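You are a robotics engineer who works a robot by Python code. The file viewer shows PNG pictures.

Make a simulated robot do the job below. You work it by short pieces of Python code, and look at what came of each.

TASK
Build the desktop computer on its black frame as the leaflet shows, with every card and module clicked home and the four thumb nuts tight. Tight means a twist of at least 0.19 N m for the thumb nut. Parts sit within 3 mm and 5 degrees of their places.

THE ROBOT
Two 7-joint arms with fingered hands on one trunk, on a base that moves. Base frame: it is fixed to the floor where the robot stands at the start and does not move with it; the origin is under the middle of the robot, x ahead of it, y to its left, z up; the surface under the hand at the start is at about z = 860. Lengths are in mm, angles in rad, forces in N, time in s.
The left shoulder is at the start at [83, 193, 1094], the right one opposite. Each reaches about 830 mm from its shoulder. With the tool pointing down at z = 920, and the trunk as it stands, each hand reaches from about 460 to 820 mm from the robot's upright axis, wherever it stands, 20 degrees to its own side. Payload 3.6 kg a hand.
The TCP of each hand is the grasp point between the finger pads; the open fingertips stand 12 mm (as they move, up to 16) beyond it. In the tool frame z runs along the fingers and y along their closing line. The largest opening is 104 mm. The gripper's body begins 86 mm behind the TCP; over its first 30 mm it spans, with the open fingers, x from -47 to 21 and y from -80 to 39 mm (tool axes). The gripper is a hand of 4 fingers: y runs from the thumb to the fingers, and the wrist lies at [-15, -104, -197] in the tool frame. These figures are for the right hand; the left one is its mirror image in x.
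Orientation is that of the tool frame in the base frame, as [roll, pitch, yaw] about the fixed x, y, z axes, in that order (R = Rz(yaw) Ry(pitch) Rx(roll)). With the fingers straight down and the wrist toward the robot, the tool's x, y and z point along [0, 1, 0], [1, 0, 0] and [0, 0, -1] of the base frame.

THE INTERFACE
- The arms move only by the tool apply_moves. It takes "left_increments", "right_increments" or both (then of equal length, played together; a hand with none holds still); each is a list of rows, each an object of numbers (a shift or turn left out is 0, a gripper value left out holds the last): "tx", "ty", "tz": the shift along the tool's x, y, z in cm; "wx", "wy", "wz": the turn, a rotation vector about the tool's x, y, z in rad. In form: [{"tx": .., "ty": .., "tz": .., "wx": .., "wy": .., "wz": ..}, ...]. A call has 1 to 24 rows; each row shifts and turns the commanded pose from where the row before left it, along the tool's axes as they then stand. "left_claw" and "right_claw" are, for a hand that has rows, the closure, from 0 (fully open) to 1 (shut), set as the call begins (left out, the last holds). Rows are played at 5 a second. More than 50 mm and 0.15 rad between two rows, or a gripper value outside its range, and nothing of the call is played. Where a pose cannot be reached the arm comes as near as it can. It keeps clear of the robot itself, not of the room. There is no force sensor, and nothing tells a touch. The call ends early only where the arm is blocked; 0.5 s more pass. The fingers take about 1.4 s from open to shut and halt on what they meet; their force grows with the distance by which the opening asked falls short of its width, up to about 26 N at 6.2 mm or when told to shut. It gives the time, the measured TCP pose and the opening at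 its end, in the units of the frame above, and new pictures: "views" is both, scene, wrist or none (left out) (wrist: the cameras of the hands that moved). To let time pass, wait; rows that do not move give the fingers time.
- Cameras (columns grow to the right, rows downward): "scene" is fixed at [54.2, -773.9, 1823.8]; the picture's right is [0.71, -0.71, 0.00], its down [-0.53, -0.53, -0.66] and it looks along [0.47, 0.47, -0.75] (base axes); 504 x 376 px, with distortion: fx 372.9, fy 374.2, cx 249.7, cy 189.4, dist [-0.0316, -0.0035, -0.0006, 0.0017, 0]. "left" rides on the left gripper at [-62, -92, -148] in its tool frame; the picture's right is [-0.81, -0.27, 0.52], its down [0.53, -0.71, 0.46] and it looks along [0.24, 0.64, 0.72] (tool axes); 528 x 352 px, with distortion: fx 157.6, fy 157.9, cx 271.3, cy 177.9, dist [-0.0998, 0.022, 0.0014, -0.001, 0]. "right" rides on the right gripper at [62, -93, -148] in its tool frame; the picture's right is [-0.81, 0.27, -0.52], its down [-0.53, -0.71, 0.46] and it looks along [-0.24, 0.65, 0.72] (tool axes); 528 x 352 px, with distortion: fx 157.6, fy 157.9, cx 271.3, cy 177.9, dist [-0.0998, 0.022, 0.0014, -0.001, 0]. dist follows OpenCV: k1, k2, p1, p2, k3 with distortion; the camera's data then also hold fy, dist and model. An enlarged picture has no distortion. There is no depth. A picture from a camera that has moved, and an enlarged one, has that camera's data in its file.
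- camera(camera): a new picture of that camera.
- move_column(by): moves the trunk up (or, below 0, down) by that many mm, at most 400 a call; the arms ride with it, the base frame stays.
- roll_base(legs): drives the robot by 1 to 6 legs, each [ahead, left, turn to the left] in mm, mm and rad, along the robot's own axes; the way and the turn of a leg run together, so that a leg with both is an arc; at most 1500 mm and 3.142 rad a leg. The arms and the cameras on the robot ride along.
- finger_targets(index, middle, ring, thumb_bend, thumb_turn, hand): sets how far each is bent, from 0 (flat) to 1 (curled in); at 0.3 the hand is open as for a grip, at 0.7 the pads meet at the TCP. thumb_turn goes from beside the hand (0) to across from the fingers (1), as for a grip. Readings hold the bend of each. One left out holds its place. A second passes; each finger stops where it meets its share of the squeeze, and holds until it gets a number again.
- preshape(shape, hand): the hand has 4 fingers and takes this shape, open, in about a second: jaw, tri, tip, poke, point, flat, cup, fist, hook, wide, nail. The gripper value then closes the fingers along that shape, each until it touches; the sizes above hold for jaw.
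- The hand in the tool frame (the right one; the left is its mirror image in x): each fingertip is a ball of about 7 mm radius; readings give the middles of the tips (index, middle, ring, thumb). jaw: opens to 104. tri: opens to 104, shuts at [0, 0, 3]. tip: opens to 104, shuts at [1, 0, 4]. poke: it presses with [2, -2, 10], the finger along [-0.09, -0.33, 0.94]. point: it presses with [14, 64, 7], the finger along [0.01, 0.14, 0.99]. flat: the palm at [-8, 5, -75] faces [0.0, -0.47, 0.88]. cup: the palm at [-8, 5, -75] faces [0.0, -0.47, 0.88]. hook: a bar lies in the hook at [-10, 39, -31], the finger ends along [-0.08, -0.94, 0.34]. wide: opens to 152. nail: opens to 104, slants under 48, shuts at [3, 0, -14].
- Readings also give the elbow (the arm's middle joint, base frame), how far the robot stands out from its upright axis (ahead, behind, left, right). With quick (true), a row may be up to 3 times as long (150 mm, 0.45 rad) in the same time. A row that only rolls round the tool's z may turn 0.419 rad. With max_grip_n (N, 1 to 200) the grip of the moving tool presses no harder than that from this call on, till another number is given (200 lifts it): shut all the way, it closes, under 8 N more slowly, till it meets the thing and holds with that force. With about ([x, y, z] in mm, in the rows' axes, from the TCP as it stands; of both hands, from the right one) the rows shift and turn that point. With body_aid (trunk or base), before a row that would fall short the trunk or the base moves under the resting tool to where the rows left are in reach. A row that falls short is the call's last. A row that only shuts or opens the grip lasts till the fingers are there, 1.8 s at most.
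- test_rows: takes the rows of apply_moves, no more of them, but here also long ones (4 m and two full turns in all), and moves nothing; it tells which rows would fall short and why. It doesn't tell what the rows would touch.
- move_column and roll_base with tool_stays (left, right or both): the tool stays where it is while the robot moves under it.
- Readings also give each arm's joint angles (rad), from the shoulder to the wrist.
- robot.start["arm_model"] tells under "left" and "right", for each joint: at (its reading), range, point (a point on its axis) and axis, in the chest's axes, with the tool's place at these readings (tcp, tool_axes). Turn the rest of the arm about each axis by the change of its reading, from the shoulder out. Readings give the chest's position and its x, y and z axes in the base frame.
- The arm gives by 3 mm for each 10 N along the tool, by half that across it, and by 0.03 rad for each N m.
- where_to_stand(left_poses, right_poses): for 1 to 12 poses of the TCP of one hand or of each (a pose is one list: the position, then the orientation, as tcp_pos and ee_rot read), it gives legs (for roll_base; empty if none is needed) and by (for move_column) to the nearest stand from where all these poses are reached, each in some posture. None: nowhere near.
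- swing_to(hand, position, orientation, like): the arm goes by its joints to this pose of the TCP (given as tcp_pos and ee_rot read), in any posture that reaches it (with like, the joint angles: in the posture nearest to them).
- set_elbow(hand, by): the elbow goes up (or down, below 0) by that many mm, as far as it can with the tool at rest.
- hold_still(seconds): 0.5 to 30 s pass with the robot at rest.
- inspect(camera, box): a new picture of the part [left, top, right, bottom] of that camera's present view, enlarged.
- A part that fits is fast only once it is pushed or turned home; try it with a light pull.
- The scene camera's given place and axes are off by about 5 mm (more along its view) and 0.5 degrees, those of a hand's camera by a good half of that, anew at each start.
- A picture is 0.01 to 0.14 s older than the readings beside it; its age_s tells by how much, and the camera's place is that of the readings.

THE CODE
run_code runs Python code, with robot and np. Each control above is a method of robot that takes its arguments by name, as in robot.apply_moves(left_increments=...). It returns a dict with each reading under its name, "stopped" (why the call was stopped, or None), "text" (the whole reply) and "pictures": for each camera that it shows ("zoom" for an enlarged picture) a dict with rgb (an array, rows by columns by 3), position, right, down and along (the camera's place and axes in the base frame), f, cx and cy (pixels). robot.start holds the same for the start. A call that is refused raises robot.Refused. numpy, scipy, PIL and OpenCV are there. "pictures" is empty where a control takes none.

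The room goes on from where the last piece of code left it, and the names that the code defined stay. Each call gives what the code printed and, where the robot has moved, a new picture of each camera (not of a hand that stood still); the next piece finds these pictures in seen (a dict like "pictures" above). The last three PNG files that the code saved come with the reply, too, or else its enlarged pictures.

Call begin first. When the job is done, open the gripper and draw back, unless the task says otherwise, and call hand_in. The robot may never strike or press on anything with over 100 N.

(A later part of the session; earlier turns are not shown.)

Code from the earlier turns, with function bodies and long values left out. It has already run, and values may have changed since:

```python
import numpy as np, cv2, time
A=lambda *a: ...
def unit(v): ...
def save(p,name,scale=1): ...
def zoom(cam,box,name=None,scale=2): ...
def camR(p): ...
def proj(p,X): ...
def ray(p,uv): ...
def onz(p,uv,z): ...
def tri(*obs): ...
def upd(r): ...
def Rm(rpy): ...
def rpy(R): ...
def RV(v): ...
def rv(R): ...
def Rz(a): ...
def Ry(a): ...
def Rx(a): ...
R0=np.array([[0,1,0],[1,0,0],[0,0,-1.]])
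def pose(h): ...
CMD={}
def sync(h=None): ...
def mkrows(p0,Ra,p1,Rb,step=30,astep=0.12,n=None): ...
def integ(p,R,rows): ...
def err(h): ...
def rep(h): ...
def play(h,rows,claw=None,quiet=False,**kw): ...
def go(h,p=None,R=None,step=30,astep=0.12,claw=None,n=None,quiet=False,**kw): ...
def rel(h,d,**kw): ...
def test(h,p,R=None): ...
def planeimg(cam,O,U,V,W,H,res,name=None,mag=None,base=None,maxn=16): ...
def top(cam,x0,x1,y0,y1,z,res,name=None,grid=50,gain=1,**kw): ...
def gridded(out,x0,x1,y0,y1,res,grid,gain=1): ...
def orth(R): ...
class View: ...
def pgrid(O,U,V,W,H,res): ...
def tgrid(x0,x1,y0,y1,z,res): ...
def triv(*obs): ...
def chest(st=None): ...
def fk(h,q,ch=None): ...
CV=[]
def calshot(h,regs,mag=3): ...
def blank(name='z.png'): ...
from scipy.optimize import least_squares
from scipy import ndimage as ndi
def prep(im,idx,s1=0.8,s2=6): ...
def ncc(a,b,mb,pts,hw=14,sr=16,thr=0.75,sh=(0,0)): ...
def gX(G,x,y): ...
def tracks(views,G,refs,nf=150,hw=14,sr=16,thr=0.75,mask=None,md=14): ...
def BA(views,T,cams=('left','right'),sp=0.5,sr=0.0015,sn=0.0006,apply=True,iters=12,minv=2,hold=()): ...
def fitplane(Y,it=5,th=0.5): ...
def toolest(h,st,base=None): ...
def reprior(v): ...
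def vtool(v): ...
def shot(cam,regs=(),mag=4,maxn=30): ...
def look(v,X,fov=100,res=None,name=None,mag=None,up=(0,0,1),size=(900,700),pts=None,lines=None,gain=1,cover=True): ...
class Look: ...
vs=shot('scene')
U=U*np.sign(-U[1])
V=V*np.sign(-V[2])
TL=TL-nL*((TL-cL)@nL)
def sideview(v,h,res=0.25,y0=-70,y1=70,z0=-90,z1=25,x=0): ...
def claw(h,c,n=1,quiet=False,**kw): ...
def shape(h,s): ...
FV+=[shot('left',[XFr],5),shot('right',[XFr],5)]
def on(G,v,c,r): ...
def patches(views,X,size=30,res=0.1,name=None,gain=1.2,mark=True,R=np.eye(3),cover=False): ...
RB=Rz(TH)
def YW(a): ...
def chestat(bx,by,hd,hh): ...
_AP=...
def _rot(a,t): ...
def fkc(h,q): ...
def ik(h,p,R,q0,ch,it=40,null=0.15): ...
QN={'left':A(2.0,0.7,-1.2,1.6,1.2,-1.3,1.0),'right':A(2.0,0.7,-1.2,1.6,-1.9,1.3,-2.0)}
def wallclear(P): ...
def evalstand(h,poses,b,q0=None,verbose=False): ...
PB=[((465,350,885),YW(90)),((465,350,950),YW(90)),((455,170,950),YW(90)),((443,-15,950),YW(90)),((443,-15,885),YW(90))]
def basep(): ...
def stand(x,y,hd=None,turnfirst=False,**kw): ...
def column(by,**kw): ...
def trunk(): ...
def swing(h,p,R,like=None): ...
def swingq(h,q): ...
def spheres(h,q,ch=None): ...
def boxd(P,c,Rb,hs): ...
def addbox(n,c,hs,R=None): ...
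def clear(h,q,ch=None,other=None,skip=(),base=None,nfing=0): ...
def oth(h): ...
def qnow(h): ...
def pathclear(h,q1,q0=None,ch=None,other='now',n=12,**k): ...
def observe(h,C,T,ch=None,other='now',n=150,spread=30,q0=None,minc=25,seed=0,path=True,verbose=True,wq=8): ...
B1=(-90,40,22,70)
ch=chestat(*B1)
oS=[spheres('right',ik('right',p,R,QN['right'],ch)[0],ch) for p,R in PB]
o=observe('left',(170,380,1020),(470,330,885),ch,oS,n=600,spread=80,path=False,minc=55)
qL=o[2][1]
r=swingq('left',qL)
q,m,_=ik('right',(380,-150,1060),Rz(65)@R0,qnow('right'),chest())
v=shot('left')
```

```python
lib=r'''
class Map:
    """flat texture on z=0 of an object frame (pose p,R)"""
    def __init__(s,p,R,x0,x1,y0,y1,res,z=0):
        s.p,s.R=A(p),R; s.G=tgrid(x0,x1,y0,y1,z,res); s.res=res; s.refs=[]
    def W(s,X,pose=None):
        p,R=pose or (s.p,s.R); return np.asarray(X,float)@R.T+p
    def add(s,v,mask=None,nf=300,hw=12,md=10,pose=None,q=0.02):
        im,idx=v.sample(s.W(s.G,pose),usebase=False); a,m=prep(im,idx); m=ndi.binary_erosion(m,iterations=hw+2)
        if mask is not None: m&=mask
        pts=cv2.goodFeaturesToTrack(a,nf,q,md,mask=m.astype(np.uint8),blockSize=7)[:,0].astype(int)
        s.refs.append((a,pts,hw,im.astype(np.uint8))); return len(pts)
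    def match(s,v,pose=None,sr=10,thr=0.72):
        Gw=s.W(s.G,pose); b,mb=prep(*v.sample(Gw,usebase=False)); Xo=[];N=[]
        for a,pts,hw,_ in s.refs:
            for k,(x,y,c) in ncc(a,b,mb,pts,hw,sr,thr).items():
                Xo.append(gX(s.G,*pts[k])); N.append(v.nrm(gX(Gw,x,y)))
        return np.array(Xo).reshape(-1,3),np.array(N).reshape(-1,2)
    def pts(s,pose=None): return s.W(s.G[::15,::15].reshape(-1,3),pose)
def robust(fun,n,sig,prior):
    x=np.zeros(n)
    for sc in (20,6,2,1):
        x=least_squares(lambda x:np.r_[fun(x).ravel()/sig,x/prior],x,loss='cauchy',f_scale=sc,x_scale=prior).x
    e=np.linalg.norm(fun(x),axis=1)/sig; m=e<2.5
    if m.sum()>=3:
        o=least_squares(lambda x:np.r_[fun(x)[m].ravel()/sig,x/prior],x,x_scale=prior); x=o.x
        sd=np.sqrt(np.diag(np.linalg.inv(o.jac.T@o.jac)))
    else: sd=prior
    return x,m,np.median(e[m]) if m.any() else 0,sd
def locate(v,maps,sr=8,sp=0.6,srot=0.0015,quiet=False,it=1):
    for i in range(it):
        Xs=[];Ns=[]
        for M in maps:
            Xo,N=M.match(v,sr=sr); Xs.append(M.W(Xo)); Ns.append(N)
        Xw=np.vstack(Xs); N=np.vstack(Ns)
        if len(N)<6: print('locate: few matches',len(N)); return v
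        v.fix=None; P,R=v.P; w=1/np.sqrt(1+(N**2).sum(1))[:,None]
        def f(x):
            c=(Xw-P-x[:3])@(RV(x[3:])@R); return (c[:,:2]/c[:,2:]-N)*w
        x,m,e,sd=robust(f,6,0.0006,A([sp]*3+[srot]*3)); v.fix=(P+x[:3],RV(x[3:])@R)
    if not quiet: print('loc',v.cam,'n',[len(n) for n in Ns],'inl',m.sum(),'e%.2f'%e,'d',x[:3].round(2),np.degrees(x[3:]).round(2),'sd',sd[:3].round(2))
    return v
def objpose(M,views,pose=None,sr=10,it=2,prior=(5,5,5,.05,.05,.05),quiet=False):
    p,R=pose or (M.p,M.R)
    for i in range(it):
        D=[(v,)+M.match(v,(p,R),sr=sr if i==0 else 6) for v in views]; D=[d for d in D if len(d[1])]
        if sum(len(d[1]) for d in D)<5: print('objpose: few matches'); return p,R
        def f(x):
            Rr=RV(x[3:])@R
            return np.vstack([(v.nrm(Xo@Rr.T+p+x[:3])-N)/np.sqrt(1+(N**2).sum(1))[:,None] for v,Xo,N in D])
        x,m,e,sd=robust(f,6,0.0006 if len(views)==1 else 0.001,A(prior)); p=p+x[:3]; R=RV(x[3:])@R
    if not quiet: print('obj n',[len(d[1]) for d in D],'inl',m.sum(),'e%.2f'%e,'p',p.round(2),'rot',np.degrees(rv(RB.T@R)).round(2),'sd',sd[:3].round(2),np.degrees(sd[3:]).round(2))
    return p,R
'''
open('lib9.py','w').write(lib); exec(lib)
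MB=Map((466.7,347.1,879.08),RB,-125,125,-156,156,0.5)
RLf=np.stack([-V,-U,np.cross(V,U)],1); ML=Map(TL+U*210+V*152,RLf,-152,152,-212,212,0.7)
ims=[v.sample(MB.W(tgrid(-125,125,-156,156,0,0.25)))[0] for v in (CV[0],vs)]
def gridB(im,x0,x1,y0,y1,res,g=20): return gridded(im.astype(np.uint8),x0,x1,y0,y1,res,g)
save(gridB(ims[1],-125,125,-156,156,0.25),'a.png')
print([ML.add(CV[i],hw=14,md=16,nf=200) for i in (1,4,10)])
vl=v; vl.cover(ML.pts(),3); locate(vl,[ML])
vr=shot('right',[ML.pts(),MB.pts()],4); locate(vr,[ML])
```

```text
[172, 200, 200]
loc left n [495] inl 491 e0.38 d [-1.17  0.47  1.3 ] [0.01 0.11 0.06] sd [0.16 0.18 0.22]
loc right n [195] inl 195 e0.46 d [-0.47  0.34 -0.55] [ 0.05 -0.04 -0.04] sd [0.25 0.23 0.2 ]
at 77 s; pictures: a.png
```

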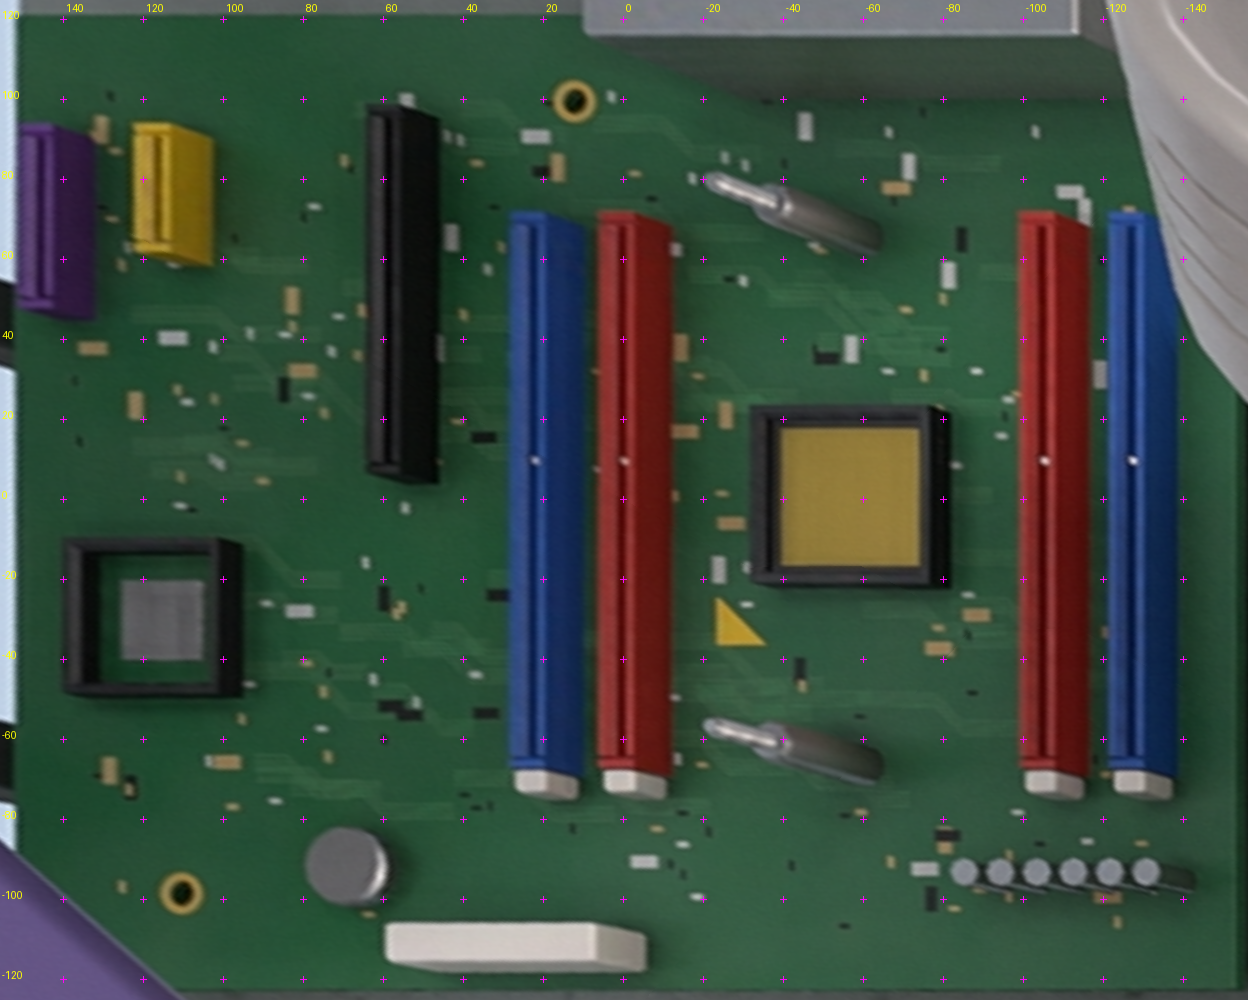

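```python
BOX3=[(-76,69,9,20,8),(-76,69,-13,-2,8),(-76,69,-118,-107,8),(-76,69,-140,-129,8),(3,97,45,57,10),(57,91,102,114,10),(44,91,131,143,10),(-51,-11,95,135,7),(-24,22,-83,-37,6),(60,72,-66,-54,30),(-74,-62,-66,-54,30),(100,122,-152,-28,33),(-103,-81,57,79,4),(-120,-107,-7,50,12),(-101,-91,-145,-90,11)]
def boardmask(v,M,pose=None,d=7):
    m=np.zeros(M.G.shape[:2],np.uint8); p,R=pose or (M.p,M.R); c=R.T@(v.P[0]-p)
    for x0,x1,y0,y1,hh in BOX3:
        P=np.array([[x,y,z] for x in (x0,x1) for y in (y0,y1) for z in (0,hh)],float); P=c+(P-c)*(c[2]/(c[2]-P[:,2:]))
        uv=np.stack([(M.G[0,0,1]-P[:,1])/M.res,(M.G[0,0,0]-P[:,0])/M.res],1).astype(np.int32); cv2.fillConvexPoly(m,cv2.convexHull(uv),1)
    m=~ndi.binary_dilation(m>0,iterations=d)
    return m&(np.abs(M.G[...,0])<116)&(np.abs(M.G[...,1])<147)
MB.refs=[]
m0=boardmask(CV[0],MB)&~((MB.G[...,1]>50)&(MB.G[...,0]>-70))
m1=boardmask(vs,MB)&(MB.G[...,1]>-105)&~((MB.G[...,1]>105)&(MB.G[...,0]<-92))
print(MB.add(CV[0],m0,hw=11,md=9,nf=200,q=0.005),MB.add(vs,m1,hw=11,md=9,nf=200,q=0.005))
objpose(MB,[vr]); objpose(MB,[CV[1]]); objpose(MB,[CV[3]])
shape('right','tri'); claw('right',0.52)
pg=MB.W(A(10,3.5,0)); print(pg)
go('right',pg+A(0,0,60),YW(90))
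vr=shot('right',[MB.pts()],4); objpose(MB,[vr])
v=shot('left'); look(v,pg+A(0,0,30),160,name='a.png',size=(1000,700),gain=1.3,pts=[pose('right')[0]])
```

```text
117 156
obj n [246] inl 241 e0.51 p [466.67 347.02 879.09] rot [-0.08 -0.02  0.06] sd [0.02 0.08 0.09] [0.03 0.03 0.01]
obj n [180] inl 175 e0.47 p [466.61 347.01 879.13] rot [-0.04  0.01  0.04] sd [0.02 0.04 0.07] [0.03 0.04 0.01]
obj n [219] inl 211 e0.54 p [466.62 346.63 879.45] rot [-0.06 -0.05  0.03] sd [0.02 0.07 0.08] [0.02 0.03 0.01]
right tri w 103.1 [[8.9, 58.1, 3.1], [-9.3, 59.0, 5.0], [-25.3, -7.5, -50.8], [-0.5, -59.3, 2.3]] 
right claw 0.52 w 50.1 [[9.2, 31.8, 4.0], [-8.3, 31.6, 3.5], [-24.7, -6.9, -55.2], [0.3, -33.3, 3.3]] [0.5, 0.51, 0.95, 0.51, 1.0] 
[476.899 349.969 879.08 ]
r t82 p [477.9 350.9 940.2] err [1.  0.9 1.1] [0.1 0.3 0.2] w 49.5 q [ 1.86  0.08 -1.19  0.86  1.45 -1.12 -0.46] 
obj n [213] inl 194 e0.79 p [467.65 345.45 879.72] rot [-0.14 -0.07  0.03] sd [0.01 0.01 0.03] [0.02 0.03 0.01]
at 82 s; pictures: scene, right, a.png
```

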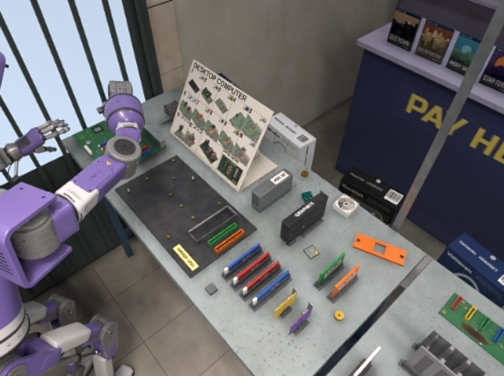

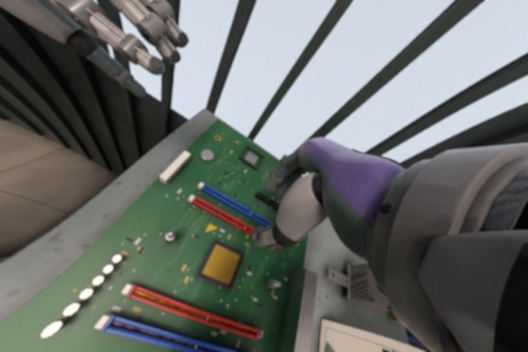

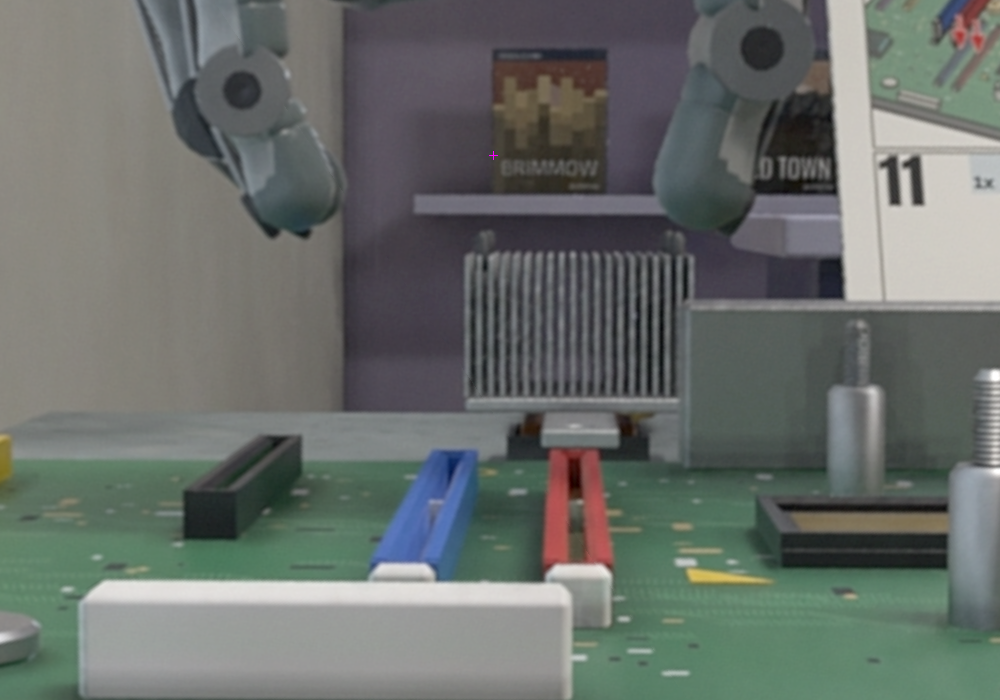

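```python
vr.cover(ML.pts(),3)
v.cover(ML.pts(),4)
NV=[vl,vr,v]
go('right',pg+A(-20,-130,110),Rz(120)@Ry(-10)@R0); NV.append(shot('right',[ML.pts(),MB.pts()],3.5))
go('right',pg+A(-20,-170,110),Rz(60)@Ry(-25)@R0); NV.append(shot('right',[ML.pts(),MB.pts()],3.5))
go('right',pg+A(0,-60,100),Rz(90)@Ry(15)@R0); NV.append(shot('right',[ML.pts(),MB.pts()],3.5))
go('right',pg+A(0,0,60),YW(90)); NV.append(shot('right',[ML.pts(),MB.pts()],3.5))
AV=CV+[vs]+NV
def maptracks(views,maps):
    T={}
    for mi,M in enumerate(maps):
        for i,v in enumerate(views):
            Gw=M.W(M.G); b,mb=prep(*v.sample(Gw,usebase=False))
            for ri,(a,pts,hw,_) in enumerate(M.refs):
                for k,(x,y,c) in ncc(a,b,mb,pts,hw,10,0.78).items(): T.setdefault((mi,ri,k),{})[i]=v.nrm(gX(Gw,x,y))
    ks=[k for k in T if len(T[k])>=3]
    return ks,[T[k] for k in ks]
def kabsch(P,Q):
    a,b=P.mean(0),Q.mean(0); R=orth((Q-b).T@(P-a)); 
    if np.linalg.det(R)<0:
        u,s,vt=np.linalg.svd((Q-b).T@(P-a)); u[:,2]*=-1; R=u@vt
    return b-R@a,R
ks,T=maptracks(AV,[ML,MB])
X,good,_=BA(AV,T,cams=('left','right','scene'),minv=3,sp=0.35,sr=0.0008)
for mi,M in enumerate([ML,MB]):
    sel=[j for j,k in enumerate(ks) if k[0]==mi and good[j]]
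    Po=np.array([gX(M.G,*M.refs[ks[j][1]][1][ks[j][2]]) for j in sel]); p,R=kabsch(Po,X[sel]); e=X[sel]-Po@R.T-p
    print(p-M.p,np.degrees(rv(R@M.R.T)),e.std(0),'scale',np.sqrt(((X[sel]-X[sel].mean(0))**2).sum()/((Po-Po.mean(0))**2).sum())); M.new=(p,R)
blank()
```

```text
r t84 p [457.4 218.3 989.2] err [ 0.5 -1.7  0.1] [0.1 0.1 0.1] w 49.5 q [ 1.77  0.41 -0.97  1.12  1.84 -1.48 -1.07] 
r t86 p [458.6 179.2 989.8] err [ 1.7 -0.8  0.7] [ 0.2  0.2 -0.2] w 49.5 q [ 1.44  0.86 -0.92  2.05  0.86 -0.86  0.46] 
r t88 p [476.5 290.3 977.2] err [-0.4  0.3 -1.9] [-0.1  0.2 -0.1] w 49.5 q [ 1.97  0.08 -1.18  0.84  1.41 -1.45 -0.47] 
r t89 p [476.8 350.6 938.4] err [-0.1  0.6 -0.7] [-0.   0.2 -0.3] w 49.5 q [ 1.83  0.07 -1.11  0.87  1.36 -1.15 -0.45] 
obs 8794 median err 0.00013756340612131913 inl 0.9972708664998863
left [3.1   0.628 1.744] [-0.081  0.351  0.27 ]
right [ 1.029 -0.642 -1.27 ] [ 0.032 -0.007  0.045]
scene [-0.263  1.546 -3.914] [-0.197  0.272 -0.021]
0 left 697 0.19 [ 0.14 -0.58 -0.23] [-0.018 -0.041  0.023]
1 left 560 0.26 [-0.04 -0.38 -0.43] [ 0.006 -0.041 -0.045]
2 left 423 0.21 [-0.52 -0.09 -0.05] [ 0.046  0.066 -0.011]
3 left 635 0.24 [ 0.62  0.03 -0.05] [-0.038  0.031  0.069]
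4 left 408 0.24 [0.52 0.08 0.05] [ 0.056  0.003 -0.02 ]
5 left 432 0.18 [-0.52  0.14 -0.06] [-0.042 -0.002 -0.028]
6 right 507 0.19 [-0.03  0.08 -0.1 ] [ 0.04  -0.021 -0.017]
7 right 290 0.18 [-0.19  0.13  0.27] [ 0.04  -0.029  0.029]
8 right 245 0.26 [-0.08  0.12  0.43] [-0.007 -0.064  0.001]
9 right 358 0.23 [-0.1   0.12 -0.19] [-0.022  0.018  0.009]
10 right 581 0.3 [ 0.31 -0.12 -0.01] [-0.048  0.042 -0.036]
11 right 634 0.32 [0.04 0.06 0.09] [ 0.011  0.028 -0.002]
12 scene 704 0.13 [-0. -0.  0.] [-0. -0. -0.]
13 left 598 0.33 [-0.17 -0.06  0.12] [-0.004 -0.024  0.016]
14 right 211 0.26 [-0.94  0.59 -0.54] [ 0.054  0.037 -0.006]
15 left 596 0.23 [-0.37  0.29  0.3 ] [-0.049  0.011  0.002]
16 right 112 0.33 [ 0.01 -0.13 -0.04] [ 0.019 -0.029 -0.032]
17 right 353 0.28 [ 0.38  0.24 -0.14] [-0.062 -0.038  0.033]
18 right 240 0.23 [ 0.42 -0.44  0.44] [-0.037  0.014  0.023]
19 right 210 0.22 [ 0.57 -0.07  0.11] [ 0.021 -0.031 -0.024]
[-0.581 -0.178  0.199] [-0.    -0.047  0.038] [0.114 0.273 0.174] scale 0.9975937858176536
[-0.167 -0.888  0.196] [-0.     0.023  0.073] [0.131 0.235 0.181] scale 0.9983707882024763
at 89 s; pictures: scene, z.png
```

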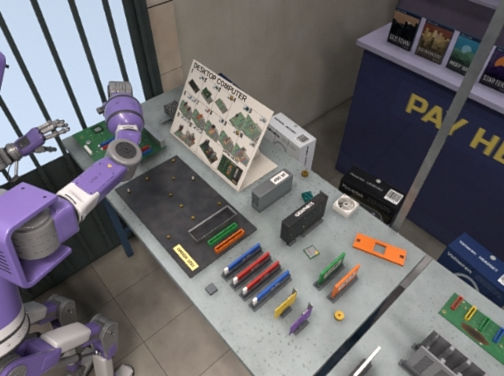

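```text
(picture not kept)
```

```python
for M in (ML,MB): M.p,M.R=M.new; M.refs=[]
MB.R=Rz(np.degrees(rv(MB.R))[2]); 
[ML.add(CV[i],hw=14,md=16,nf=200) for i in (1,4,10)]
m0=boardmask(CV[0],MB)&~((MB.G[...,1]>50)&(MB.G[...,0]>-70))
m1=boardmask(vs,MB)&(MB.G[...,1]>-105)&~((MB.G[...,1]>105)&(MB.G[...,0]<-92))
MB.add(CV[0],m0,hw=11,md=9,nf=200,q=0.005),MB.add(vs,m1,hw=11,md=9,nf=200,q=0.005)
print(MB.p,np.degrees(rv(MB.R)))
def ringc(v,X,R=np.eye(3),size=18,res=0.1):
    o,Gs=patches([v],X,size,res,mark=False,R=R,gain=1); o=o.astype(float)
    m=(o[...,0]>o[...,1]*1.02)&(o[...,0]>o[...,2]*1.3)&(o[...,0]>90); m=ndi.binary_fill_holes(ndi.binary_closing(m,iterations=3))
    l,n=ndi.label(m); k=np.argmax(ndi.sum(m,l,range(1,n+1)))+1; r,c=ndi.center_of_mass(l==k)
    return gX(Gs,c,r),2*np.sqrt((l==k).sum()/np.pi)*res
for Hh in [(99.3,12.3,0),(-98.5,110.5,0)]:
    for v in (CV[0],CV[1],vs):
        c,d=ringc(v,MB.W(Hh)); print(MB.R.T@(c-MB.p),d)
for v in FV: v.fix=None
a,G1=patches([FV[0],FV[1],FV[3],FV[4],NV[4]],(545,-12,886)); b,G2=patches([FV[0],FV[2],FV[3],FV[4],NV[4]],(353,99,886))
save(np.vstack([a,b]),'b.png')
pg=MB.W(A(10,3.5,0))
claw('right',0.57)
go('right',pg+A(0,0,18),YW(90),step=10)
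v=shot('left'); look(v,pg+A(0,0,15),120,name='a.png',size=(1000,600),gain=1.3,pts=[pose('right')[0]],lines=[MB.W([[10,-30,0],[10,40,0]])])
```

```text
[466.533 346.212 879.276] [ 0.     0.    -3.507]
[99.569 12.449  0.   ] 9.996828090262579
[99.504 12.452  0.   ] 9.852501351971936
[99.499 12.364  0.   ] 10.022903774835134
[-98.188 110.2     0.   ] 10.043842348890536
[-98.206 110.311   0.   ] 9.728303827500694
[-98.172 110.373   0.   ] 9.895698731549047
right claw 0.57 w 44.7 [[9.2, 28.8, 3.8], [-9.0, 28.9, 4.0], [-24.8, -6.9, -56.2], [-0.1, -29.7, 3.6]] [0.53, 0.53, 0.95, 0.52, 1.0] 
r t91 p [477.9 348.9 897.1] err [ 1.2 -0.2 -0.2] [-0.1  0.2 -0.3] w 44.0 q [ 1.77  0.07 -1.15  0.85  1.37 -1.07 -0.48]
at 91 s; pictures: scene, right, b.png, a.png
```

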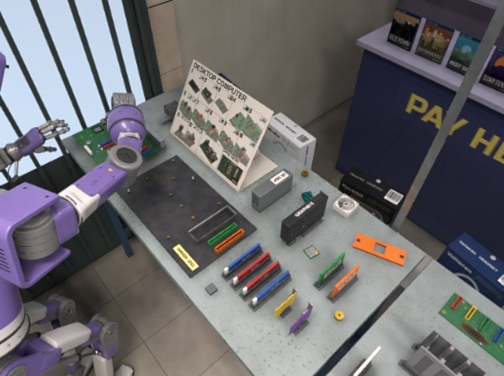

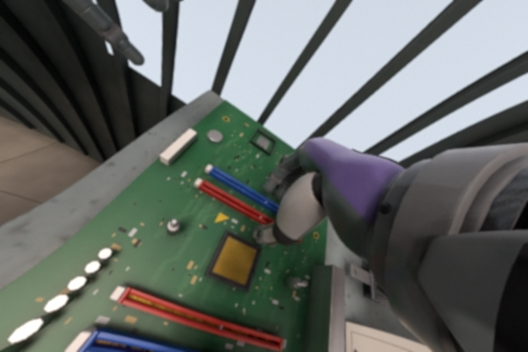

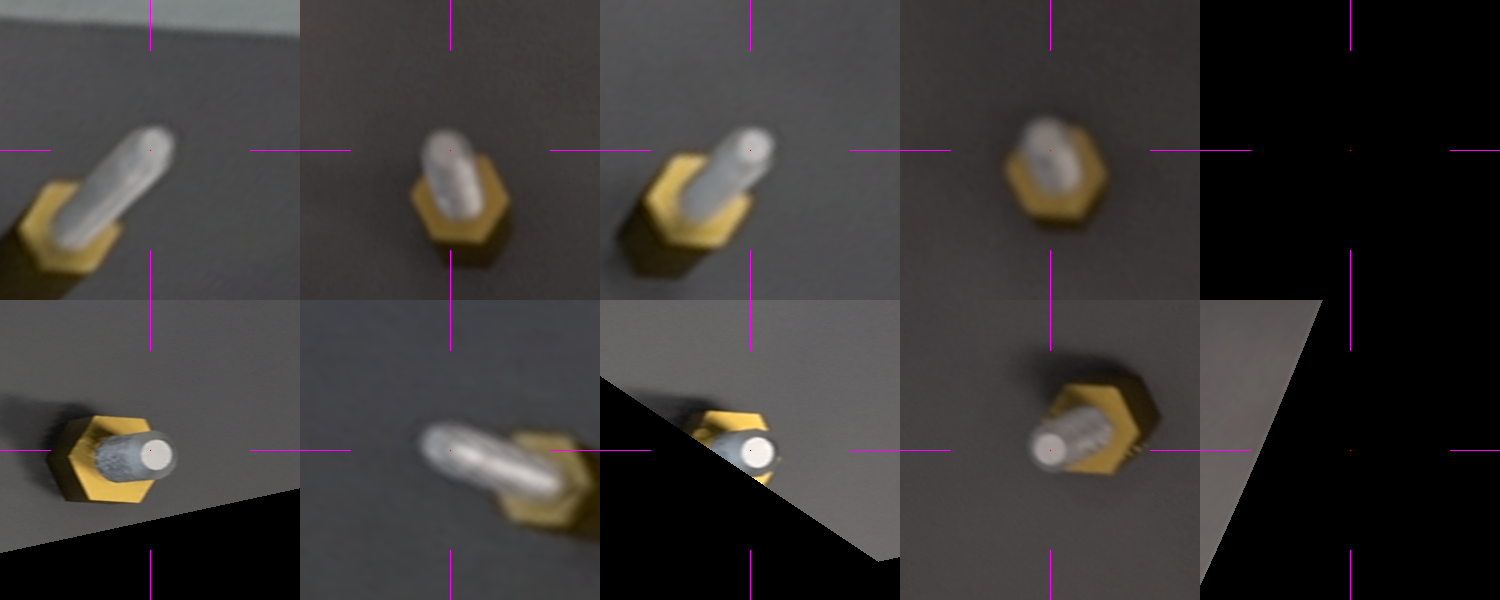

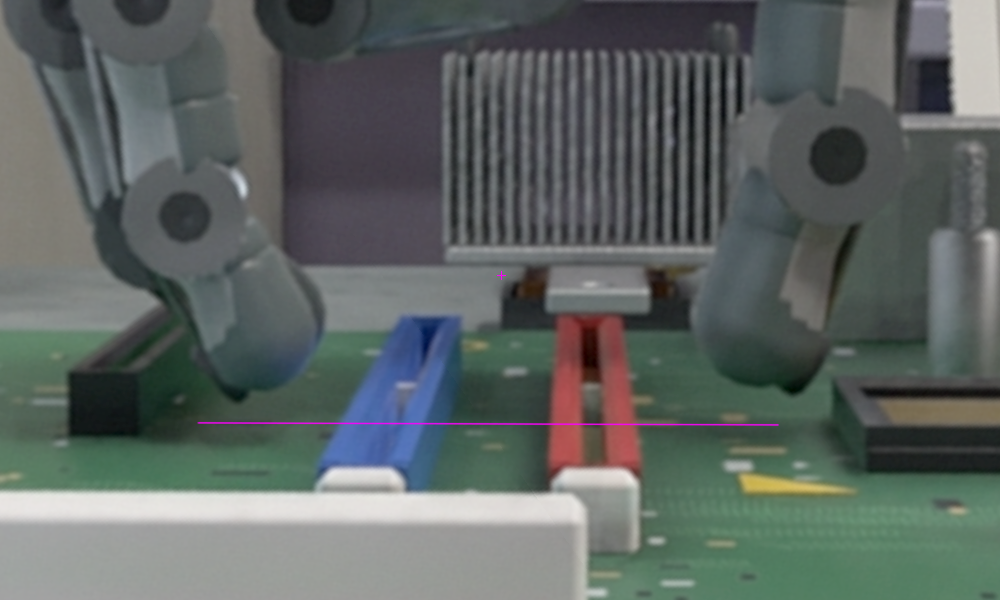

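```python
rel('right',(0,0,-5),step=3)
def side(name,X,fov=120,size=(1000,500),cam='left',**k):
    v=shot(cam); L=look(v,X,fov,name=name,size=size,gain=1.3,**k); return L
L1=side(None,pg+A(0,0,12))
claw('right',1.0); claw('right',1.0,n=3); rep('right')
L2=side(None,pg+A(0,0,12))
save(np.vstack([L1.im,L2.im]),'a.png')
```

```text
r t92 p [477.7 348.5 892.2] err [ 1.  -0.6 -0.1] [-0.1  0.2 -0.3] w 44.0 q [ 1.76  0.07 -1.15  0.84  1.37 -1.07 -0.49] 
right claw 1.0 w 21.8 [[8.5, 16.1, 2.5], [-8.8, 17.6, 3.0], [-25.3, -6.8, -60.2], [-0.3, -12.8, 0.4]] [0.64, 0.62, 0.98, 0.64, 1.0] 
right claw 1.0 w 19.2 [[8.3, 15.3, 3.1], [-8.8, 17.6, 3.0], [-25.1, -4.7, -65.2], [1.1, -13.4, 1.8]] [0.65, 0.63, 1.0, 0.64, 1.0] 
r t94 p [475.5 350.  895. ] err [-1.2  0.9  2.7] [ 0.2  0.2 -0.6] w 19.2 q [ 1.77  0.07 -1.15  0.84  1.37 -1.07 -0.48]
at 94 s; pictures: scene, right, a.png
```

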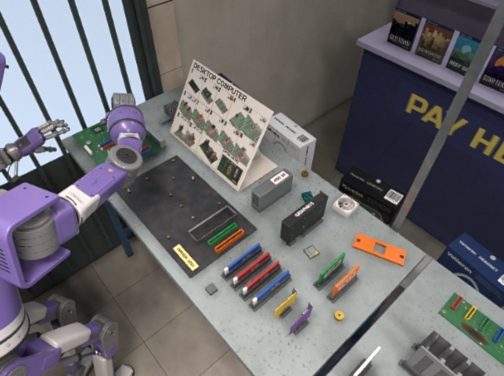

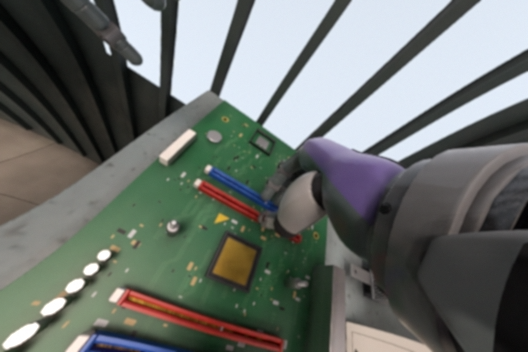

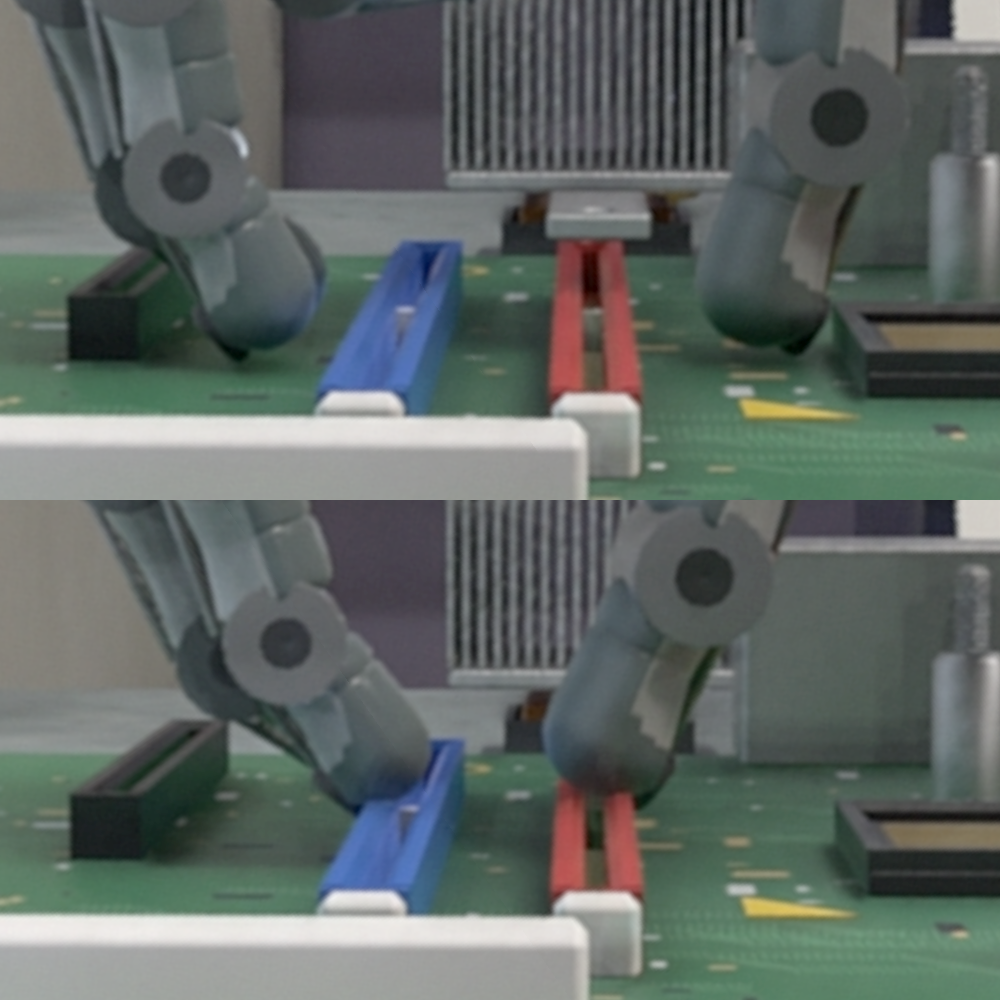

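```python
rel('right',(0,0,2)); claw('right',0.57); go('right',pg+A(0,0,70),step=20)
vr=shot('right',[MB.pts()],4); locate(vr,[MB])
print(objpose(MB,[shot('scene',[MB.pts()],5)])[0],MB.p)
a,G1=patches([CV[0],CV[1],vr,vs],MB.W((-113,22,12)),70,0.2,R=MB.R); b,G2=patches([CV[0],CV[1],vr,vs],MB.W((110,-45,32)),70,0.2,R=MB.R)
save(np.vstack([a,b]),'b.png')
# two-hand stand search
def two(b,dy):
    ch=chestat(*b); out=[]
    for h,pb,yaw in (('left',(-113,22,12),yl),('right',(110,-85,25),yr)):
        ms=[];q=QN[h]
        for z in (0,50):
            q,m,pts=ik(h,MB.W(pb)+A(0,dy,z),YW(yaw),q,ch); ms.append(m)
        out.append((min(ms),q))
    cl=clear('left',out[0][1],ch,spheres('right',out[1][1],ch),nfing=1,skip=('low',))
    return round(min(out[0][0],out[1][0]),2),cl,out
yl=yr=0; res=[]
for bx in (-240,-190,-140):
    for by in (80,140,200):
        for hd in (-10,5,20):
            for hh in (20,100):
                t=two((bx,by,hd,hh),0); res.append((float(t[0]),round(float(t[1][0])),t[1][1],(bx,by,hd,hh)))
res.sort(reverse=True)
for r in res[:12]: print(r)
```

```text
r t95 p [475.5 350.  895.1] err [-1.2  0.9  0.8] [ 0.2  0.2 -0.6] w 19.1 q [ 1.77  0.07 -1.15  0.84  1.37 -1.07 -0.48] 
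right claw 0.57 w 46.0 [[9.2, 30.0, 4.8], [-9.1, 28.8, 3.9], [-25.0, -7.2, -56.4], [0.1, -30.9, 3.1]] [0.53, 0.53, 0.95, 0.51, 1.0] 
r t97 p [475.9 348.1 947.7] err [-0.8 -1.  -1.6] [-0.1  0.2 -0.2] w 45.4 q [ 1.84  0.08 -1.11  0.88  1.38 -1.16 -0.44] 
loc right n [218] inl 194 e0.68 d [ 0.46  0.09 -0.24] [ 0.05 -0.02 -0.06] sd [0.13 0.09 0.06]
obj n [99] inl 99 e0.08 p [466.41 346.02 879.39] rot [-0.03  0.04  0.15] sd [0.52 1.46 1.23] [0.14 0.17 0.12]
[466.406 346.019 879.391] [466.533 346.212 879.276]
(0.62, -115, 'wall', (-140, 200, 20, 100))
(0.58, -102, 'wall', (-190, 200, 20, 20))
(0.56, -80, 'wall', (-140, 140, 20, 100))
(0.56, -93, 'wall', (-140, 140, 20, 20))
(0.54, -126, 'wall', (-140, 200, 20, 20))
(0.47, -51, 'wall', (-140, 80, 20, 20))
(0.37, -88, 'wall', (-190, 200, 20, 100))
(0.35, -69, 'wall', (-190, 140, 20, 20))
(0.32, -143, 'wall', (-140, 200, 5, 20))
(0.3, -134, 'wall', (-140, 200, 5, 100))
(0.24, -38, 'wall', (-140, 80, 20, 100))
(0.22, -107, 'wall', (-140, 140, 5, 20))
at 97 s; pictures: scene, right, b.png
```

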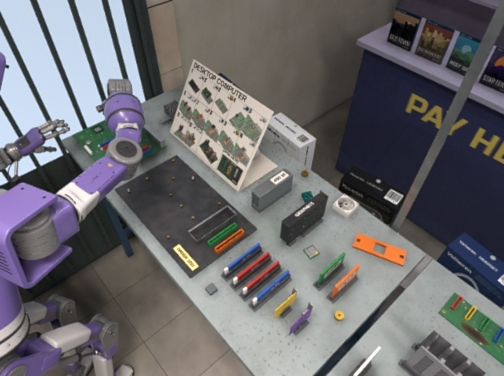

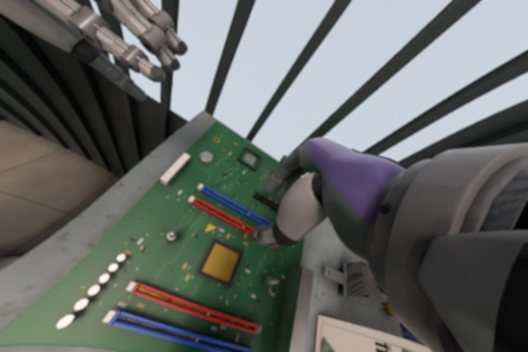

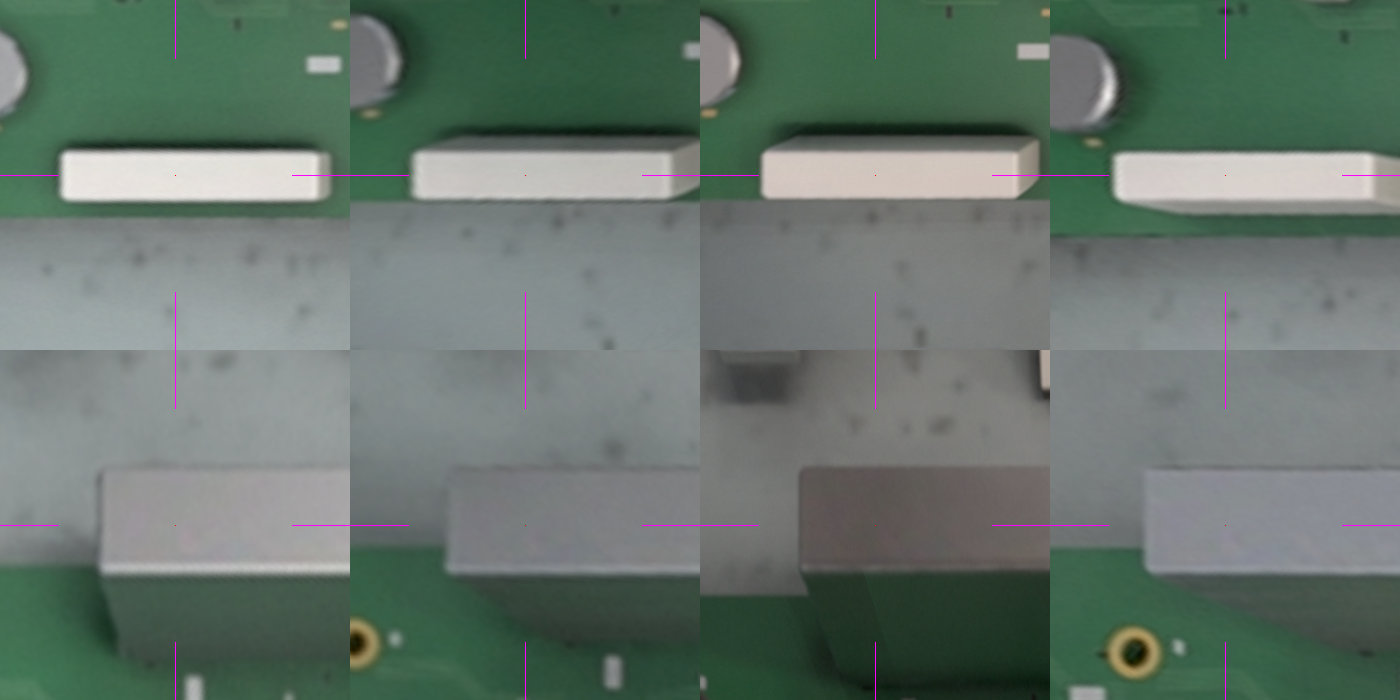

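```python
lib=r'''
def margin(h,q):
    rg=_AP[h][5]; m=np.minimum(q-rg[:,0],rg[:,1]-q); m[3]=min(rg[3,1]-q[3],q[3]-0.45); return m.min()
def selfmotion(h,q,step=0.12,n=14):
    rg=_AP[h][5]; p0,Ra,_,_=fkc(h,q); out=[q]
    for sg in (1,-1):
        qq=q.copy(); prev=None
        for i in range(n):
            pp,Rr,pts,ax=fkc(h,qq); J=np.vstack([np.cross(ax,pp-pts).T/300,ax.T]); nv=np.linalg.svd(J)[2][-1]
            nv=nv*(sg*np.sign(nv[2]+1e-9) if prev is None else np.sign(nv@prev)); prev=nv; qq=qq+nv*step
            pp,Rr,pts,ax=fkc(h,qq); J=np.vstack([np.cross(ax,pp-pts).T/300,ax.T]); qq=qq+np.linalg.pinv(J)@np.r_[(p0-pp)/300,rv(Ra@Rr.T)]
            if (qq<rg[:,0]).any() or (qq>rg[:,1]).any(): break
            out.append(qq.copy())
    return out
def bestq(h,p,R,ch,q0=None,other=None,skip=('low',),nfing=1,k=200):
    q,m,_=ik(h,p,R,QN[h] if q0 is None else q0,ch,it=30)
    if m<0: return m*k-100,q,m,(0,'')
    c=[(min(margin(h,x)*k,cl[0]),x,margin(h,x),cl) for x in selfmotion(h,q) for cl in [clear(h,x,ch,other,skip=skip,nfing=nfing)]]
    return max(c,key=lambda t:t[0])
'''
open('lib10.py','w').write(lib); exec(lib)
res=[]; t=time.time()
GLb=(-113,22,12); GRb=(111,-70,25)
for bx in (-170,-120,-70,-20):
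    for by in (-40,20,80):
        for hd in (15,30,45):
            for hh in (40,140):
                b=(bx,by,hd,hh); ch=chestat(*b)
                q,m,_=ik('right',MB.W(GRb),YW(0),QN['right'],ch,it=30)
                if m<0.1: continue
                s=bestq('left',MB.W(GLb),YW(0),ch,skip=('low','table'))
                res.append((round(min(s[0],m*200)),b,round(m,2),round(s[2],2),round(s[3][0]),s[3][1]))
res.sort(reverse=True); print(time.time()-t)
for r in res[:12]: print(r)
```

```text
3.800597906112671
(114, (-20, -40, 45, 140), np.float64(0.57), np.float64(0.6), 115, 'wall')
(112, (-120, -40, 45, 40), np.float64(0.57), np.float64(0.56), 113, 'wall')
(110, (-20, 20, 30, 140), np.float64(0.61), np.float64(0.59), 110, 'wall')
(110, (-70, 20, 45, 140), np.float64(0.63), np.float64(0.57), 110, 'wall')
(109, (-70, -40, 45, 140), np.float64(0.55), np.float64(0.59), 115, 'wall')
(108, (-20, 20, 45, 140), np.float64(0.54), np.float64(0.62), 115, 'wall')
(104, (-20, 80, 45, 140), np.float64(0.53), np.float64(0.53), 104, 'wall')
(103, (-70, 80, 30, 140), np.float64(0.68), np.float64(0.55), 103, 'wall')
(102, (-120, 20, 45, 140), np.float64(0.59), np.float64(0.51), 105, 'wall')
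(97, (-70, 80, 45, 140), np.float64(0.63), np.float64(0.48), 97, 'wall')
(97, (-70, -40, 45, 40), np.float64(0.49), np.float64(0.55), 112, 'wall')
(95, (-20, -40, 30, 40), np.float64(0.49), np.float64(0.49), 95, 'wall')
at 97 s; pictures: none, as the robot has not moved
```

```python
S1=A(545.3,-11.7,886);S2=A(352.8,98.6,886);H1=A(99.5,12.4,0);H2=A(-98.2,110.3,0)
yawT=np.degrees(np.arctan2(*(S2-S1)[1::-1])-np.arctan2(*(H2-H1)[1::-1])); RT=Rz(yawT); pT=(S1+S2)/2-RT@(H1+H2)/2; pT[2]=877.9; print(yawT,pT)
res=[]; t=time.time()
for bx in (-200,-160,-120,-80):
    for by in (-40,20,80):
        for hd in (0,12,24,36):
            for hh in (30,90,150):
                b=(bx,by,hd,hh); ch=chestat(*b); sc=[]
                for P in ((MB.p,MB.R),(pT,RT)):
                    q,m,_=ik('right',MB.W(GRb,P),YW(0),QN['right'],ch,it=30); sc.append(m*200)
                    if m<0.1: break
                else:
                    for P in ((MB.p,MB.R),(pT,RT)):
                        sc.append(bestq('left',MB.W(GLb,P),YW(0),ch,skip=('low','table'))[0])
                res.append((round(min(sc)),b,np.round(sc)))
res.sort(key=lambda r:-r[0]); print(time.time()-t)
for r in res[:12]: print(r)
```

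```text
-3.467777452116995 [444.69  -17.748 877.9  ]
5.884582281112671
(82, (-80, 20, 24, 90), array([ 85., 120.,  95.,  82.]))
(77, (-80, -40, 36, 90), array([ 85.,  99., 115.,  77.]))
(61, (-120, -40, 36, 30), array([ 61., 117., 109.,  63.]))
(57, (-120, 20, 24, 30), array([ 57., 139.,  79.,  73.]))
(53, (-80, -40, 36, 30), array([107.,  84., 101.,  53.]))
(51, (-80, 80, 24, 150), array([101., 151.,  96.,  51.]))
(49, (-80, 20, 24, 30), array([108., 104.,  73.,  49.]))
(49, (-80, 20, 36, 150), array([105., 125., 115.,  49.]))
(44, (-80, 80, 24, 90), array([126., 121.,  80.,  44.]))
(41, (-80, 20, 36, 90), array([118.,  96., 101.,  41.]))
(40, (-120, 80, 12, 30), array([ 41., 153.,  40.,  81.]))
(39, (-120, 80, 24, 90), array([100., 156.,  87.,  39.]))
at 97 s; pictures: none, as the robot has not moved
```

```python
GRb=A(111,-47,23.5); GLb=A(-113,21,13)
go('right',(480,230,1000),YW(60))
column(25)
q,m,_=ik('right',MB.W(GRb)+A(0,0,60),YW(0),qnow('right'),chest()); print(q,m,pathclear('right',q))
t=test('right',MB.W(GRb)+A(0,0,60),YW(0))
go('right',MB.W(GRb)+A(0,0,60),YW(0))
claw('right',0.66)
oS=spheres('right',qnow('right'))
s=bestq('left',MB.W(GLb)+A(0,0,70),YW(0),chest(),other=oS); print(s, pathclear('left',s[1],nfing=0))
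s2=bestq('left',MB.W(GLb),YW(0),chest(),other=oS,skip=('low','table')); print(s2)
print(qnow('left'))
```

```text
r t98 p [479.9 229.9 998.9] err [-0.1 -0.1 -1.1] [-0.  -0.1  0. ] w 45.4 q [ 1.84  0.51 -1.14  1.59  1.12 -1.29  0.4 ] 
trunk 97.0 
[ 1.877 -0.072 -1.27   0.648  0.639 -1.366  1.179] 0.19800980988293732 (np.float64(30.298698047093225), 'low')
every row is in reach
right fingertips at the last pose, as now bent (base frame): [[605.0, 298.0, 959.0], [603.0, 281.0, 959.0], [566.0, 267.0, 1019.0], [545.0, 294.0, 960.0]]
r t102 p [575.  291.4 964.5] err [ 0.5 -1.1  1.7] [-0.3  0.1 -0.3] w 45.4 q [ 1.8  -0.12 -0.99  0.64  0.37 -1.42  1.09] 
right claw 0.66 w 34.0 [[9.0, 21.9, 2.6], [-8.9, 22.3, 3.2], [-25.0, -7.2, -56.4], [1.0, -19.6, 2.0]] [0.59, 0.59, 0.96, 0.58, 1.0] 
(np.float64(68.23459970286041), array([ 1.132,  0.512, -0.4  ,  1.933,  0.741, -1.632,  0.186]), np.float64(0.3751470843277307), (np.float64(68.23459970286041), 'wall')) (np.float64(19.69100799406025), 'low')
(np.float64(93.70726517802517), array([ 0.936,  0.391, -0.297,  1.882,  0.579, -1.539,  0.021]), np.float64(0.46853632589012584), (np.float64(98.92550339976867), 'wall'))
[ 0.159  0.876 -0.042  2.232  0.077 -0.058  0.298]
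at 102 s; pictures: scene, right, left
```

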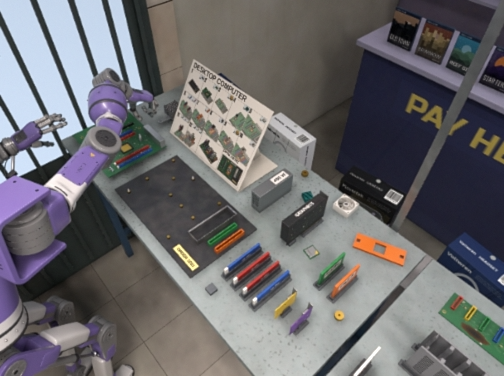

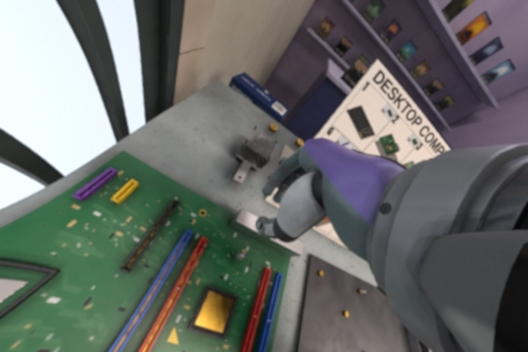

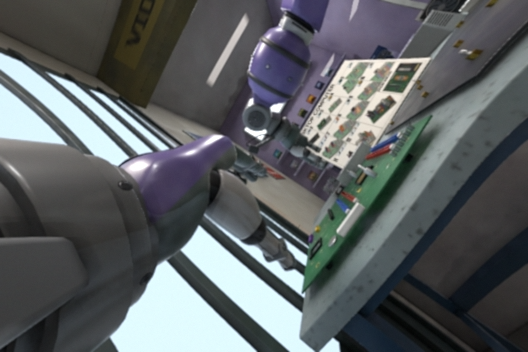

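```python
vfar=shot('right',[MB.pts()],3.5); locate(vfar,[MB]); vfar.cover(tgrid(640,930,170,380,880,10),6)
vlow=shot('left',[ML.pts()],3.5); locate(vlow,[ML])
look(vfar,(800,280,885),300,name='a.png',cover=False,gain=1.3)
for b in [(-89,36,22,97),(-70,42,22,97),(-60,42,22,110),(-70,30,25,97)]:
    ch=chestat(*b); o=[]
    for P in ((MB.p,MB.R),(pT,RT)):
        q,m,_=ik('right',MB.W(GRb,P),YW(0),QN['right'],ch); s=bestq('left',MB.W(GLb,P),YW(0),ch,other=spheres('right',q,ch),skip=('low','table')); o+=[round(m,2),round(s[2],2),round(s[3][0]),s[3][1]]
    print(b,o)
```

```text
loc right n [175] inl 161 e0.85 d [-0.51 -0.27  0.45] [-0.   -0.1  -0.04] sd [0.17 0.13 0.03]
loc left n [481] inl 480 e0.23 d [ 0.78 -0.39  0.99] [-0.    0.09 -0.06] sd [0.17 0.18 0.22]
(-89, 36, 22, 97) [np.float64(0.15), np.float64(0.47), 77, 'other', np.float64(0.69), np.float64(0.39), 77, 'other']
(-70, 42, 22, 97) [np.float64(0.38), np.float64(0.47), 77, 'other', np.float64(0.6), np.float64(0.38), 77, 'other']
(-60, 42, 22, 110) [np.float64(0.39), np.float64(0.51), 77, 'other', np.float64(0.59), np.float64(0.39), 77, 'other']
(-70, 30, 25, 97) [np.float64(0.4), np.float64(0.46), 77, 'other', np.float64(0.57), np.float64(0.37), 77, 'other']
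at 102 s; pictures: a.png
```

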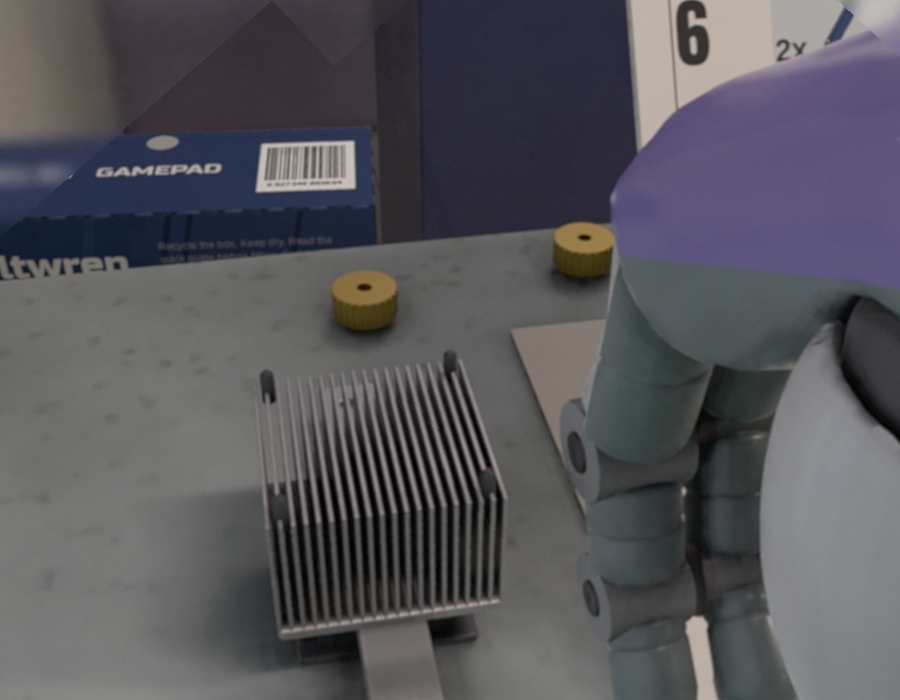

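```python
stand(-70,42,tool_stays='right')
lib=r'''
def fix(h,p,R=None,tol=0.6,n=2,maps=None):
    """trim the command so that the measured pose meets p,R"""
    for i in range(n):
        pm,Rr=meas(h,maps); d=A(p)-pm; w=rv(R@Rr.T) if R is not None else np.zeros(3)
        if np.linalg.norm(d)<tol and np.linalg.norm(w)<0.004: break
        go(h,CMD[h][0]+d,RV(w)@CMD[h][1],quiet=True)
    pm,Rr=meas(h,maps); print('fix',h,(pm-A(p)).round(2),np.degrees(rv(Rr@R.T)).round(2) if R is not None else '','q',qnow(h).round(2)); return pm,Rr
def meas(h,maps=None):
    v=reprior(View(h))
    if maps:
        for M in maps: v.cover(M.pts(),3,maxn=8)
        locate(v,maps,quiet=True)
    return vtool(v)
'''
open('lib11.py','w').write(lib); exec(lib)
go('right',MB.W(GRb)+A(0,0,28),MB.R@R0,step=15)
fix('right',MB.W(GRb)+A(0,0,28),MB.R@R0,maps=[MB])
go('right',CMD['right'][0]+A(0,0,-28),step=8)
v=shot('right'); La=look(v,MB.W(GRb),110,size=(700,600),gain=1.3)
Lb=side(None,MB.W(GRb),110,size=(700,600)); save(np.hstack([La.im,Lb.im]),'a.png')
```

```text
base [-72.4    42.6    22.403] t 103.6 out [749.0, 260.0, 510.0, 260.0] 
r t105 p [572.9 293.8 931.9] err [-1.6  1.3  1.1] [-0.2 -0.  -0.3] w 36.1 q [ 1.73 -0.04 -1.12  0.82  0.43 -1.46  1.21] 
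fix right [ 0.16 -0.62 -0.41] [-0.13 -0.   -0.12] q [ 1.74 -0.02 -1.15  0.83  0.46 -1.44  1.22]
r t107 p [575.1 291.  902.9] err [-0.6 -0.8  1.3] [ 0.1 -0.1 -0.1] w 36.1 q [ 1.72 -0.03 -1.21  0.78  0.49 -1.37  1.25]
at 107 s; pictures: scene, right, left, a.png
```

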